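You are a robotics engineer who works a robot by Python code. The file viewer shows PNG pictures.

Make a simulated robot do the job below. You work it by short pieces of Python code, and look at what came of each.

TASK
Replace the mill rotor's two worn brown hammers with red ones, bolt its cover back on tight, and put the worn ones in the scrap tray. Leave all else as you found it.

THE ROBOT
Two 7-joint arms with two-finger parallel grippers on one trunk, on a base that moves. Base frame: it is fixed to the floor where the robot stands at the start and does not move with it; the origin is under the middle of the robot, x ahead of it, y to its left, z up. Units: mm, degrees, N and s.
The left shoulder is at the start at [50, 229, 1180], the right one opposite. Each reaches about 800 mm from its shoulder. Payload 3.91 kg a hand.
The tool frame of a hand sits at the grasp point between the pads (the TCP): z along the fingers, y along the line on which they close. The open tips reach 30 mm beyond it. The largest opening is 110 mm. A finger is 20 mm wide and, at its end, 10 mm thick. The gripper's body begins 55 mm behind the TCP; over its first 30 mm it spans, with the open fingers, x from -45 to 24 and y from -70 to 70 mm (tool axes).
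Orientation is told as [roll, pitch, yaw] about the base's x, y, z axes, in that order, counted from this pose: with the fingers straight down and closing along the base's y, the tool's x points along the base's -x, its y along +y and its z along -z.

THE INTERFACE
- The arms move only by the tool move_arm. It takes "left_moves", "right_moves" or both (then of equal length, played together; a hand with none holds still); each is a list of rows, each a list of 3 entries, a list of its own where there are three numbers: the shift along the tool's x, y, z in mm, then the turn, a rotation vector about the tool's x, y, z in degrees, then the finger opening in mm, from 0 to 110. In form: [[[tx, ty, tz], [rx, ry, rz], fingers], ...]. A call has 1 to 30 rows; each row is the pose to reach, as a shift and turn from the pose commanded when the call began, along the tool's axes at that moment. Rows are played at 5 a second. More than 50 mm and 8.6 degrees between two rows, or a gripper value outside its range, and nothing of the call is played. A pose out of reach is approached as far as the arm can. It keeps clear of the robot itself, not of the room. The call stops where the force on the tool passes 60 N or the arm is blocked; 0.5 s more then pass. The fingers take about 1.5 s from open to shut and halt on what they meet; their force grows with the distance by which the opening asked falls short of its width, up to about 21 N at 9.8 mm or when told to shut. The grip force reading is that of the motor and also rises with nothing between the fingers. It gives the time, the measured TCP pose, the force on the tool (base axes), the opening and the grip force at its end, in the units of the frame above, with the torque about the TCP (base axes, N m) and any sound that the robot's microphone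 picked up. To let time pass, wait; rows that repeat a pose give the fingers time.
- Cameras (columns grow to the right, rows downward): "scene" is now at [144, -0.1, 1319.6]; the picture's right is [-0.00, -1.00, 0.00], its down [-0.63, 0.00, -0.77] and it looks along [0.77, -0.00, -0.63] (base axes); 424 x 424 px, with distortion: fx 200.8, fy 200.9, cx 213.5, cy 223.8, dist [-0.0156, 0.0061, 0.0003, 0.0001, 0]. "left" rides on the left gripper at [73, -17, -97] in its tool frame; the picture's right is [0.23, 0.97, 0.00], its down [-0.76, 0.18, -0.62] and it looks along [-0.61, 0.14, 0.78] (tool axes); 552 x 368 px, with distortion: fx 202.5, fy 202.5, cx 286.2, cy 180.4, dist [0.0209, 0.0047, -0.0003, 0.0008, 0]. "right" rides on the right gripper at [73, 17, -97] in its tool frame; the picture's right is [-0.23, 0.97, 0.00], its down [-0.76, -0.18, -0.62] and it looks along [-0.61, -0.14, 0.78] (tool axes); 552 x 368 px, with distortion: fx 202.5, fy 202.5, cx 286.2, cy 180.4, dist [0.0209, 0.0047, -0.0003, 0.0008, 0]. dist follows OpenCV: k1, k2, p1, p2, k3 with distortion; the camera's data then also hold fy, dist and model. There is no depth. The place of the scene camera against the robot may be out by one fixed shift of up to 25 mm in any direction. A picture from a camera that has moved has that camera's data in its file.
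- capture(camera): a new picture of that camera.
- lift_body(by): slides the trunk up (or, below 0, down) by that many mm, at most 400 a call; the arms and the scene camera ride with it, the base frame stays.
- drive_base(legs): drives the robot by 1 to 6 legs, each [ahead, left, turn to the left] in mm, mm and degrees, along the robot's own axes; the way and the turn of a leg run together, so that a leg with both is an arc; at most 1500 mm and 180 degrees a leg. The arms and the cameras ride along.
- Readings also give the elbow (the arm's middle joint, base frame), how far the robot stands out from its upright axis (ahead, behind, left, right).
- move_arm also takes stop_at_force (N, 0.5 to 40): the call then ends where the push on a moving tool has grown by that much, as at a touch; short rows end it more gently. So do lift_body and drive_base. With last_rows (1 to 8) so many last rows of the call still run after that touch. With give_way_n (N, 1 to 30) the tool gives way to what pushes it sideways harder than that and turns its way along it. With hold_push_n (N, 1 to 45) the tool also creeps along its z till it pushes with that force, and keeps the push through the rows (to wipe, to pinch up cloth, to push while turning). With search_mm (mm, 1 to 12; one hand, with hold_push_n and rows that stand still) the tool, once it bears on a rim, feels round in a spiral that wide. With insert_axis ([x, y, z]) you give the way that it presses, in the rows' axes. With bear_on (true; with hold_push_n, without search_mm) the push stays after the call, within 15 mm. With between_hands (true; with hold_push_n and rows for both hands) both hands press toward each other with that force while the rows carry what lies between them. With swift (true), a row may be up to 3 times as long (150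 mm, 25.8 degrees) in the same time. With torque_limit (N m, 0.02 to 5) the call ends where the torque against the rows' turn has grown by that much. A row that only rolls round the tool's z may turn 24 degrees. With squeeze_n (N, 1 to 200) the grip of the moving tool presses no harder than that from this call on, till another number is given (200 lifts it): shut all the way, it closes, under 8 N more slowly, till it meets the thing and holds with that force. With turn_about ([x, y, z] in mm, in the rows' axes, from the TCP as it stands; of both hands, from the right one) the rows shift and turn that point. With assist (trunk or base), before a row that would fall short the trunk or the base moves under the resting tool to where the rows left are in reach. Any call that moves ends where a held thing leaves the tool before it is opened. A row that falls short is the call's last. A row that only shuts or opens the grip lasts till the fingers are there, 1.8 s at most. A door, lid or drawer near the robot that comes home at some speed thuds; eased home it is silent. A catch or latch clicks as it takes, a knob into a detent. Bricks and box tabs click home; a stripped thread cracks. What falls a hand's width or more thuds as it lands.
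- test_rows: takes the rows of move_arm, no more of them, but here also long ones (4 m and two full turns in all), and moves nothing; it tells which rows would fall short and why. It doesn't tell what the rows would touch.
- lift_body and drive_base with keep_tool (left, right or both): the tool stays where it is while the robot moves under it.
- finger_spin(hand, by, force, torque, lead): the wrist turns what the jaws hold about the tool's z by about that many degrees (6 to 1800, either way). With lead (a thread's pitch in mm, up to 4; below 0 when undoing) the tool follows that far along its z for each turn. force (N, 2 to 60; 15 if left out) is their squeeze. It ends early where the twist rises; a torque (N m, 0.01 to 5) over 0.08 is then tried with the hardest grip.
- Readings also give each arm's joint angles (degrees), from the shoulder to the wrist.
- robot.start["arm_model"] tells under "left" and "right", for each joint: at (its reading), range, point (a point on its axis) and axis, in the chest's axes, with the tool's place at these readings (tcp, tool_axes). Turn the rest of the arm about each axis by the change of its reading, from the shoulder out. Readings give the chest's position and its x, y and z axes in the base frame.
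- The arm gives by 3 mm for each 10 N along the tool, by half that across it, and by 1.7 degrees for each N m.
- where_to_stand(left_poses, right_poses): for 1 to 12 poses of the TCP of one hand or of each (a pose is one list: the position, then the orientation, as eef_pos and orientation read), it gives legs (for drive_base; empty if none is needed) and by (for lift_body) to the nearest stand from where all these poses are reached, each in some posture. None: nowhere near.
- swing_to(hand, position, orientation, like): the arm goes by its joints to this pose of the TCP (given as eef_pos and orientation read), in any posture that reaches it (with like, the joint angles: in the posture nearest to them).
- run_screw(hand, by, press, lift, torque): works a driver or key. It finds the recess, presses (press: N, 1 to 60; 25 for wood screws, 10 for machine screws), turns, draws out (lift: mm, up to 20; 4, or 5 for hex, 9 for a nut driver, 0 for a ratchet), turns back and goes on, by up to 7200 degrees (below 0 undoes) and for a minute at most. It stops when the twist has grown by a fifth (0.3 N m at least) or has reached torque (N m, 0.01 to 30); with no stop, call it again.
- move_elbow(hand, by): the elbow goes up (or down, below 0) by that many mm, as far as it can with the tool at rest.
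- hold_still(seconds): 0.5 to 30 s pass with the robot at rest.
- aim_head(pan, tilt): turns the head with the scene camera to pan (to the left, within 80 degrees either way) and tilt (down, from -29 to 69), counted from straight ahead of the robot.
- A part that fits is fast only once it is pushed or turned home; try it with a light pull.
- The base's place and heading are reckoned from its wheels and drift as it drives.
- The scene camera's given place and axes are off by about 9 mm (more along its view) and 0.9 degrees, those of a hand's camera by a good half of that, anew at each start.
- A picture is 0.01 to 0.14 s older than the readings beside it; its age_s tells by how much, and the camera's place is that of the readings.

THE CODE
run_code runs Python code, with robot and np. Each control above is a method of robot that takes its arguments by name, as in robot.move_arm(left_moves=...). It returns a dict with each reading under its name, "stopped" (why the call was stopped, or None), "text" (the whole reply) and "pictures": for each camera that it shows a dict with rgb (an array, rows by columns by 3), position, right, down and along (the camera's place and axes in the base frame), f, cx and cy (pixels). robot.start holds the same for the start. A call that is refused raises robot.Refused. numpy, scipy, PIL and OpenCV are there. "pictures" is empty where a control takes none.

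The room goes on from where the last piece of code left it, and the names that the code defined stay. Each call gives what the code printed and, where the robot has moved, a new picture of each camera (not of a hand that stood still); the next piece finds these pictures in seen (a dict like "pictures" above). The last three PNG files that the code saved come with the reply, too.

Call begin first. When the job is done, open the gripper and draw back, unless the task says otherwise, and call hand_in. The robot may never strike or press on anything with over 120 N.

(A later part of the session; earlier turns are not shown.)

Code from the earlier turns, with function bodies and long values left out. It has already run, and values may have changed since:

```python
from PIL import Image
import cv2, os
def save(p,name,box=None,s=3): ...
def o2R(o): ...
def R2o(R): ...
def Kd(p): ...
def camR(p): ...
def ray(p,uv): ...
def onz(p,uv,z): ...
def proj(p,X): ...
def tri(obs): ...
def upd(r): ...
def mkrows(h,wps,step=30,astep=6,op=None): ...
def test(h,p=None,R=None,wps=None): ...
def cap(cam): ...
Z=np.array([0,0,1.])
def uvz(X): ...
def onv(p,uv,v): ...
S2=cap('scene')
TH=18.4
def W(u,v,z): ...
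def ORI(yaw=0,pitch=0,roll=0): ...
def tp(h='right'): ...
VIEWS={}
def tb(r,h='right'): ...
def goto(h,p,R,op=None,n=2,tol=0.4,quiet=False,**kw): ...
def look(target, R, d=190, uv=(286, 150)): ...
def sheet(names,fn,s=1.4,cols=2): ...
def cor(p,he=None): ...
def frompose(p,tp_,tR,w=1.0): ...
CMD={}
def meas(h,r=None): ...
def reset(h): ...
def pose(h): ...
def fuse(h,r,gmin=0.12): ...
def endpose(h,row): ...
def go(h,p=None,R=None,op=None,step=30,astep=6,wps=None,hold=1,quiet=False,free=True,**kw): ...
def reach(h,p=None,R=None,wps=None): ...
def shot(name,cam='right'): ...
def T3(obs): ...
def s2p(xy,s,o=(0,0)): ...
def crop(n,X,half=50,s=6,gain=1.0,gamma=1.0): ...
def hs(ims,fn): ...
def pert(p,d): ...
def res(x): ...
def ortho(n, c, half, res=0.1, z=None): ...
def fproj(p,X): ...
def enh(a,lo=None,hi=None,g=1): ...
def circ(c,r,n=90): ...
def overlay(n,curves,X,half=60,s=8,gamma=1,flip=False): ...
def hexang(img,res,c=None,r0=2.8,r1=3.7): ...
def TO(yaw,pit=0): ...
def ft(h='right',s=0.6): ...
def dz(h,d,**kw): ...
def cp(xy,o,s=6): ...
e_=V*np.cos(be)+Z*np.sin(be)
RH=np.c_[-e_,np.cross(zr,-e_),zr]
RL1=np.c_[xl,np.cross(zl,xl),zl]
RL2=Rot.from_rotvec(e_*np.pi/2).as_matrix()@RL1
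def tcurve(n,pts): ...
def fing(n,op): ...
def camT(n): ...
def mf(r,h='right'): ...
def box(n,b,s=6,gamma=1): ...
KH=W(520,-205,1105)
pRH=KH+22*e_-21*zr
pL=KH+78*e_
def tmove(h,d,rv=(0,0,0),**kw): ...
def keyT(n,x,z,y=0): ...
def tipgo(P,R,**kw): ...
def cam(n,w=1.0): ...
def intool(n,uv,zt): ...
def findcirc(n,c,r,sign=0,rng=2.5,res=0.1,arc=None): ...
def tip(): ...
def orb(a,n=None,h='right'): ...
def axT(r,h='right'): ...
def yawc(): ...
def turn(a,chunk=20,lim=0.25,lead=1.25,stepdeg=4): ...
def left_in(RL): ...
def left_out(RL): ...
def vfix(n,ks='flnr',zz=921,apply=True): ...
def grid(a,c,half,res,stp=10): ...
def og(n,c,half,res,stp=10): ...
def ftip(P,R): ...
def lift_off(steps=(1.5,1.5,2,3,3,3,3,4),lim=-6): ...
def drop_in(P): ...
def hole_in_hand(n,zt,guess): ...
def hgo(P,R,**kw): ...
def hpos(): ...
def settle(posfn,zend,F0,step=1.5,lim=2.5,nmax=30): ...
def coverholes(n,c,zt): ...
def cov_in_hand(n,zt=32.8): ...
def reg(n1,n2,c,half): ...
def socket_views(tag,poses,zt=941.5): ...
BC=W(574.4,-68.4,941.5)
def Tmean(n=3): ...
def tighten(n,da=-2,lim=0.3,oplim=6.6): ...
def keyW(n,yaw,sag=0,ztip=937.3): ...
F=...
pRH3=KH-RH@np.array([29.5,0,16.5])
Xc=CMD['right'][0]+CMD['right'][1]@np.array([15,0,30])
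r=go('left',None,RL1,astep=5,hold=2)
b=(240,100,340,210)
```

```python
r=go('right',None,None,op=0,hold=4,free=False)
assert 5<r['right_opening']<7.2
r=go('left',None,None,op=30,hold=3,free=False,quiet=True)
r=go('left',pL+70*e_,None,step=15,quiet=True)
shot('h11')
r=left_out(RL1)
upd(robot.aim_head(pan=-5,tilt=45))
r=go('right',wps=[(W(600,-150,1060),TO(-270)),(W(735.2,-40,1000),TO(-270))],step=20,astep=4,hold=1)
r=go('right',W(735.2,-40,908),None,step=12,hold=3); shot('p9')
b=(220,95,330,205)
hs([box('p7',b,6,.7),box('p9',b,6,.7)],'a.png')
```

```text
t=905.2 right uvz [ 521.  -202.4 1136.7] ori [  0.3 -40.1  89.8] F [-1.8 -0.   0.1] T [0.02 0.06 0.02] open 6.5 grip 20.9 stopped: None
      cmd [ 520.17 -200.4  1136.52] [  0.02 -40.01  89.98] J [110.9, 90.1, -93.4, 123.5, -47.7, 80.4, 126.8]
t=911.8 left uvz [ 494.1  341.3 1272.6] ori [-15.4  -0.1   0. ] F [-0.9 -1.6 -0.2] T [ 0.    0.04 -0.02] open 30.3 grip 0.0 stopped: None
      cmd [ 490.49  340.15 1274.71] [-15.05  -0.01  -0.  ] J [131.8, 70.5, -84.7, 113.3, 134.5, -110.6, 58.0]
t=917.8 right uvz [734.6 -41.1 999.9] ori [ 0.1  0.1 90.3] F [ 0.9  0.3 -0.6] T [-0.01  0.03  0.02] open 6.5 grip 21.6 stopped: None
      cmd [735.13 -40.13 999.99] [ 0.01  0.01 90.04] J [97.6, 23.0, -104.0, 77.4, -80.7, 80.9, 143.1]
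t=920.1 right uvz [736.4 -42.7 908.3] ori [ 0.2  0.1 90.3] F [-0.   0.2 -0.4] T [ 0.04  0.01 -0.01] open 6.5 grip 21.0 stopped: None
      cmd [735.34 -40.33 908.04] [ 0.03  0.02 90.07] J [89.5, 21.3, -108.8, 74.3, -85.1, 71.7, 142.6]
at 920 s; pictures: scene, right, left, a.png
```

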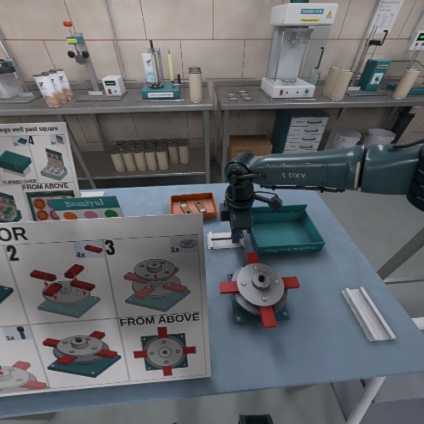

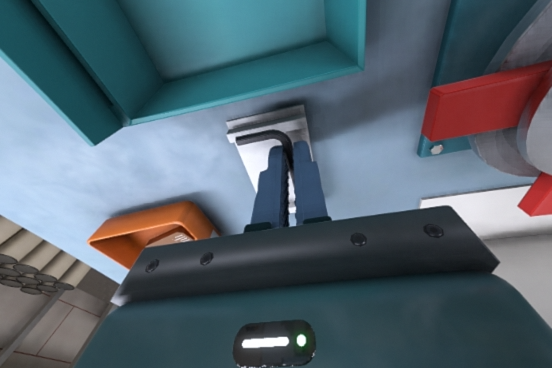

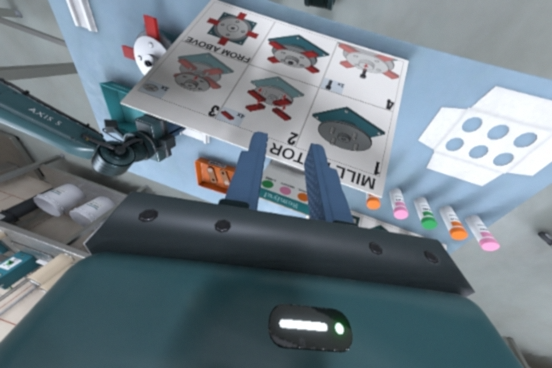

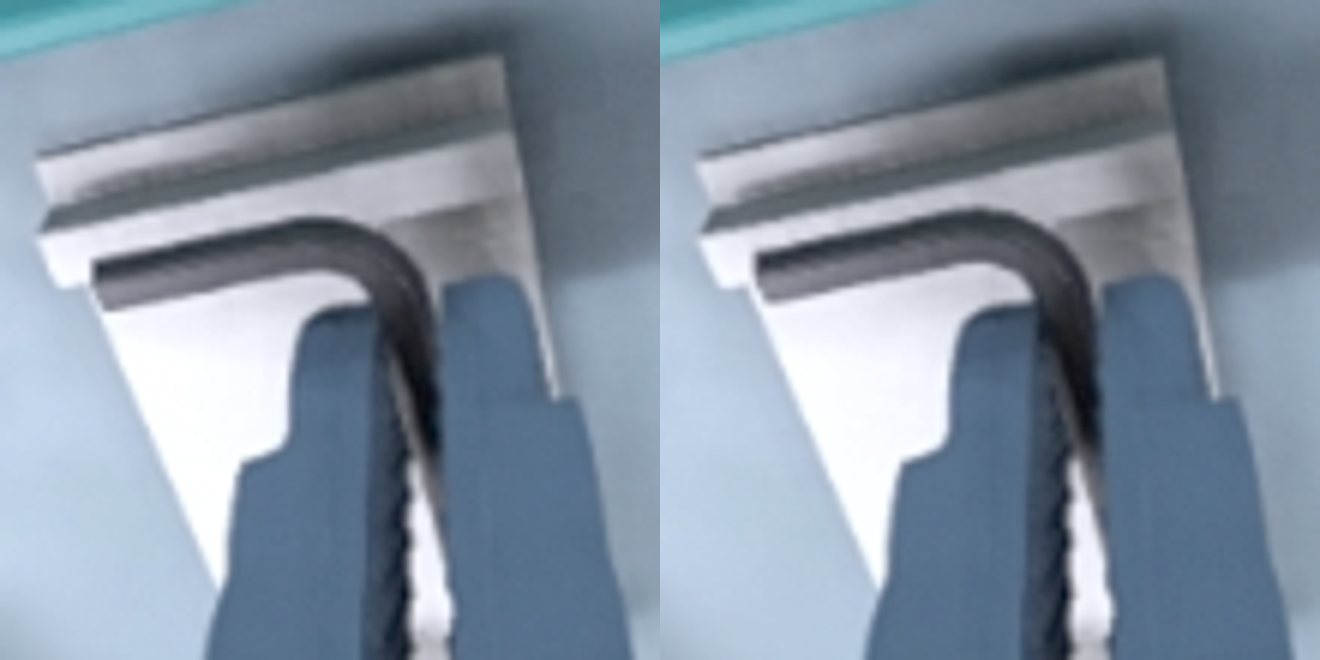

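```python
r=go('right',CMD['right'][0]+W(0,1.5,-7),None,step=4,hold=2,free=False,quiet=True)
r=settle(tp,893.5,-0.3,step=1.0,lim=1.3)
r=go('right',None,None,op=22,hold=3,free=False)
r=dz('right',30,step=8,hold=2,quiet=True); shot('p10')
r=dz('right',70,step=20,quiet=True)
r=go('right',W(620,-70,1010),TO(-225),op=90,quiet=True)
r=go('right',look(W(574.4,-68.4,925),TO(-180,15),185,(286,120)),TO(-180,15),hold=2,quiet=True); shot('z0')
Rz=TO(-250,-25); r=go('right',look(W(574.4,-68.4,925),Rz,185,(290,150)),Rz,hold=2); shot('z1')
hs([box('p0',(220,70,350,220),5,.7),box('p10',(220,70,350,220),5,.7)],'a.png')
hs([og('z0',(574.4,-68.4,915),100,0.25,20),cv2.resize(crop('z1',W(574.4,-68.4,912),100,4)[::-1,::-1],(800,800))],'b.png')
```

```text
[735.34 -38.83 900.04] [-0.45 -0.01  0.08] 6.5
[735.34 -38.83 899.04] [ 0.13  0.02 -0.06] 6.5
[735.34 -38.83 898.04] [-0.29  0.1   0.29] 6.5
[735.34 -38.83 897.04] [ 0.43 -0.08  0.19] 6.5
[735.34 -38.83 896.04] [0.36 0.58 2.4 ] 6.5
t=926.9 right uvz [735.7 -38.1 896.5] ori [ 0.1  0.  90.3] F [ 0.1 -0.3 -0.1] T [ 0.    0.   -0.03] open 22.2 grip 0.1 stopped: None
      cmd [735.34 -38.83 896.04] [ 0.03  0.02 90.07] J [88.2, 20.4, -109.1, 73.2, -85.7, 70.6, 142.7]
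t=937.0 right uvz [ 588.5 -109.   974.6] ori [ -0.1 -25.  109.9] F [0.1 0.2 0.1] T [0. 0. 0.] open 89.4 grip 0.0 stopped: None
      cmd [ 588.35 -108.9   974.78] [ -0.01 -25.   109.99] J [92.8, 58.1, -103.4, 113.3, -71.0, 65.6, 119.2]
z1 origin (192, 40) scale 4
at 937 s; pictures: scene, right, a.png, b.png
```

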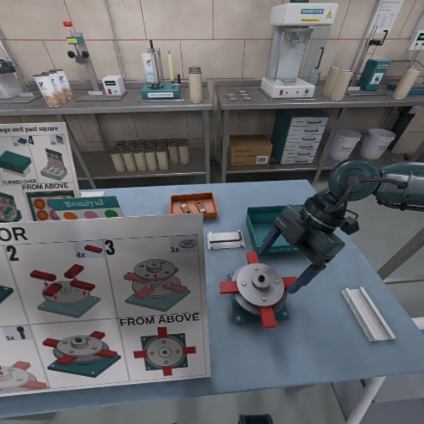

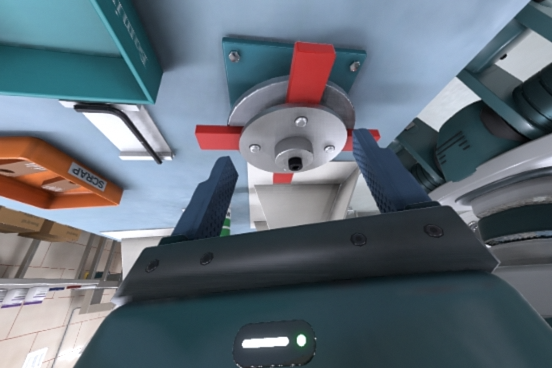

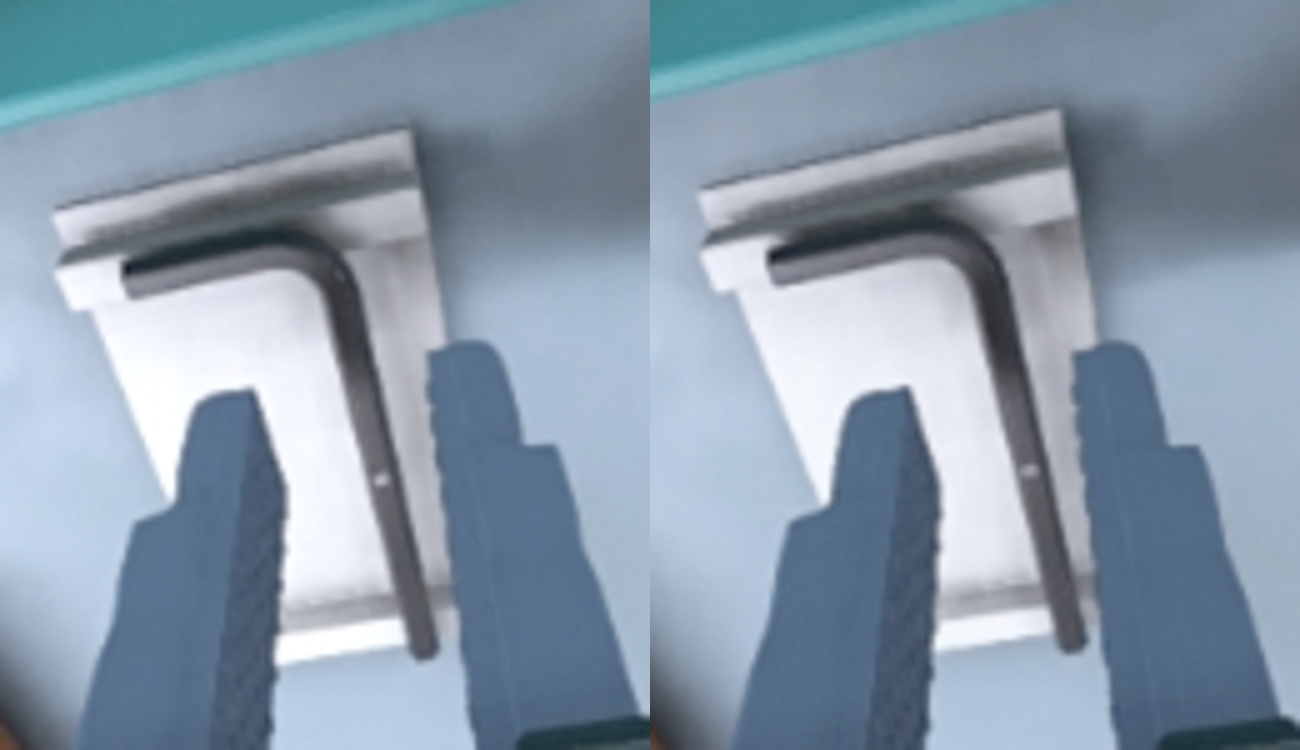

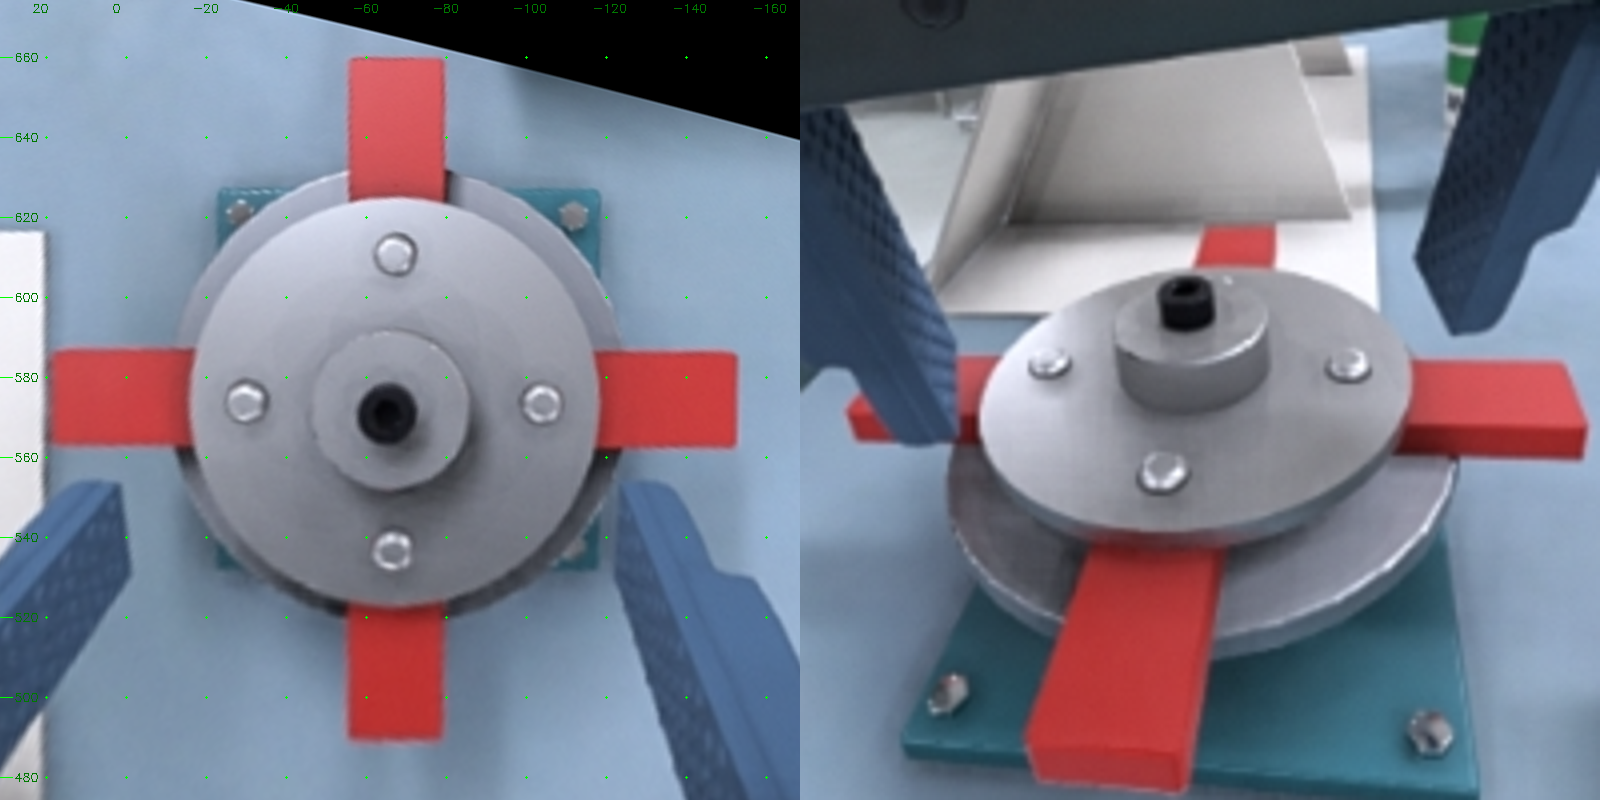

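```python
m=vfix('z1',apply=False); m0=vfix('z0',apply=False)
cur=[circ((574.35+m[0],-68.4+m[1],z),r_) for z,r_ in [(941.5,6.5),(933.5,6.5),(933.5,18),(919.5,50)]]
hs([overlay('z1',cur,W(574.4,-68.4,925),60,7,.8,flip=True)],'a.png')
r=go('right',W(560,-200,1060),TO(-200),op=110,quiet=True)
r=go('right',W(500,-290,1130),TO(-120),astep=7)
r=go('left',W(450,360,1275),o2R([-15,0,TH]),op=110)
S9=cap('scene')
Image.fromarray(np.hstack([cv2.resize(np.asarray(p['rgb'])[110:400,0:424],None,fx=2,fy=2,interpolation=cv2.INTER_CUBIC) for p in (S2,S9)])).save('b.png')
```

```text
pin offsets [[0.2, 0.1], [1.2, 2.5], [0.4, 0.3], [0.0, 0.2]] -> [0.3  0.25]
pin offsets [[0.0, 0.7], [0.0, 1.4], [-0.1, 1.0], [-0.1, 0.7]] -> [-0.05  0.85]
z1 origin (233, 91) scale 7
t=942.3 right uvz [ 501.2 -289.  1130.5] ori [   0.2    0.3 -119.8] F [-0.7  0.2  0. ] T [-0.    0.03  0.01] open 109.8 grip 0.0 stopped: None
      cmd [ 500.14 -289.88 1130.06] [   0.02    0.04 -119.98] J [113.4, 86.5, -86.7, 127.8, -71.9, 109.6, -15.2]
t=943.3 left uvz [ 449.6  360.4 1275.8] ori [-14.8   0.    0.2] F [ 0.4 -0.1  0.1] T [-0.03  0.04  0.  ] open 102.5 grip 0.5 stopped: None
      cmd [ 449.96  360.05 1275.1 ] [-14.98   0.     0.02] J [137.1, 76.2, -84.3, 117.1, 139.3, -115.1, 60.2]
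at 943 s; pictures: scene, right, left, a.png, b.png
```

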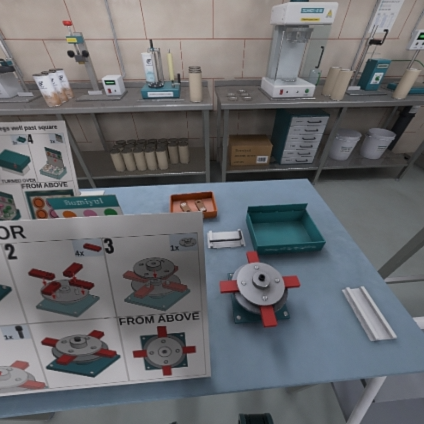

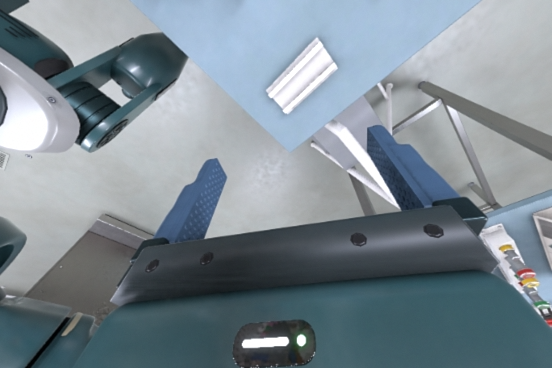

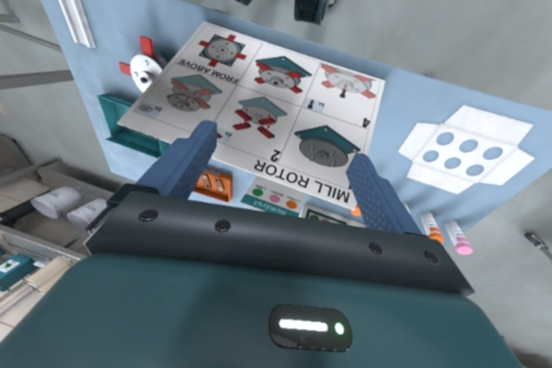

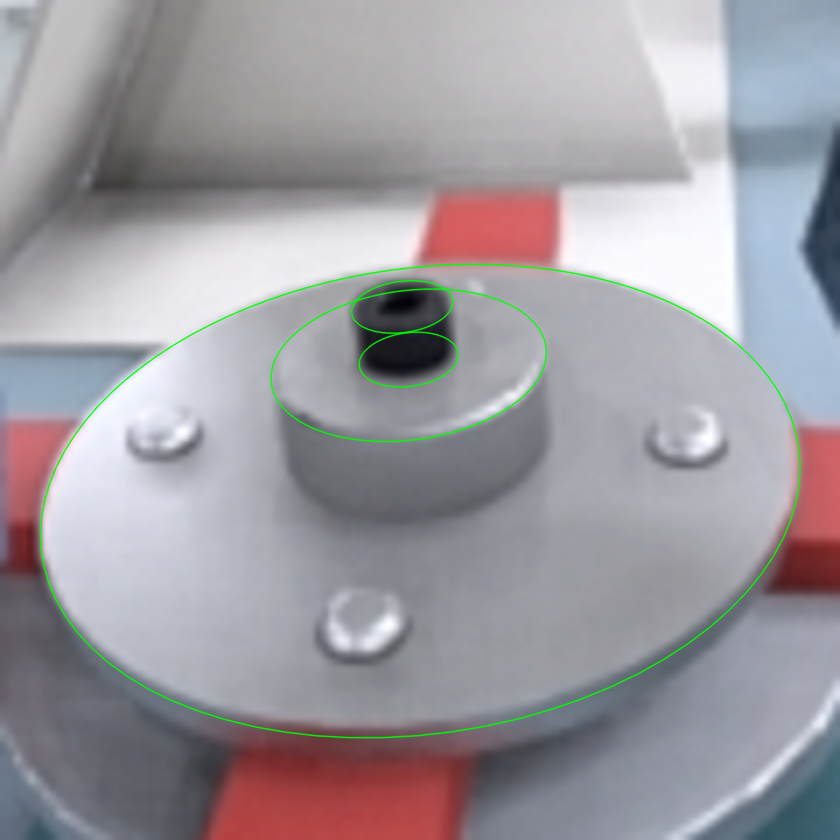

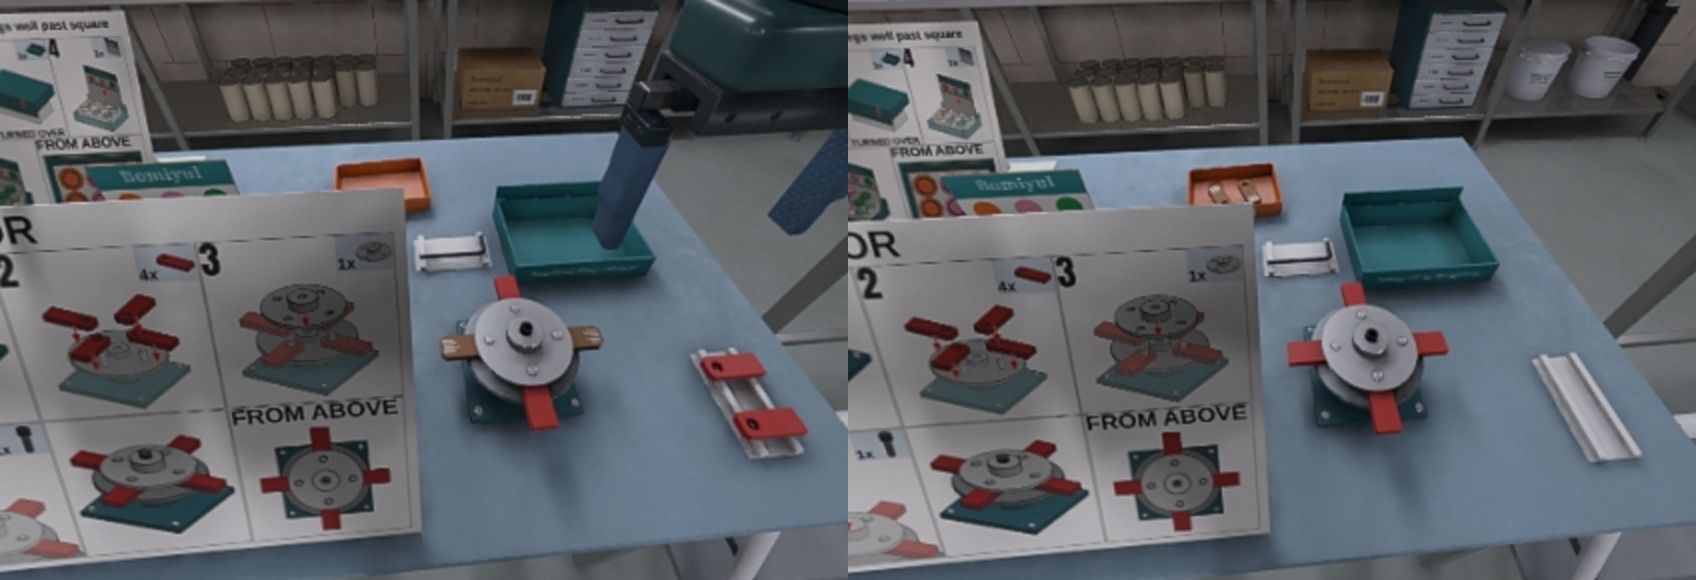

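Request:
hand_in()

```text
Handed in.
```

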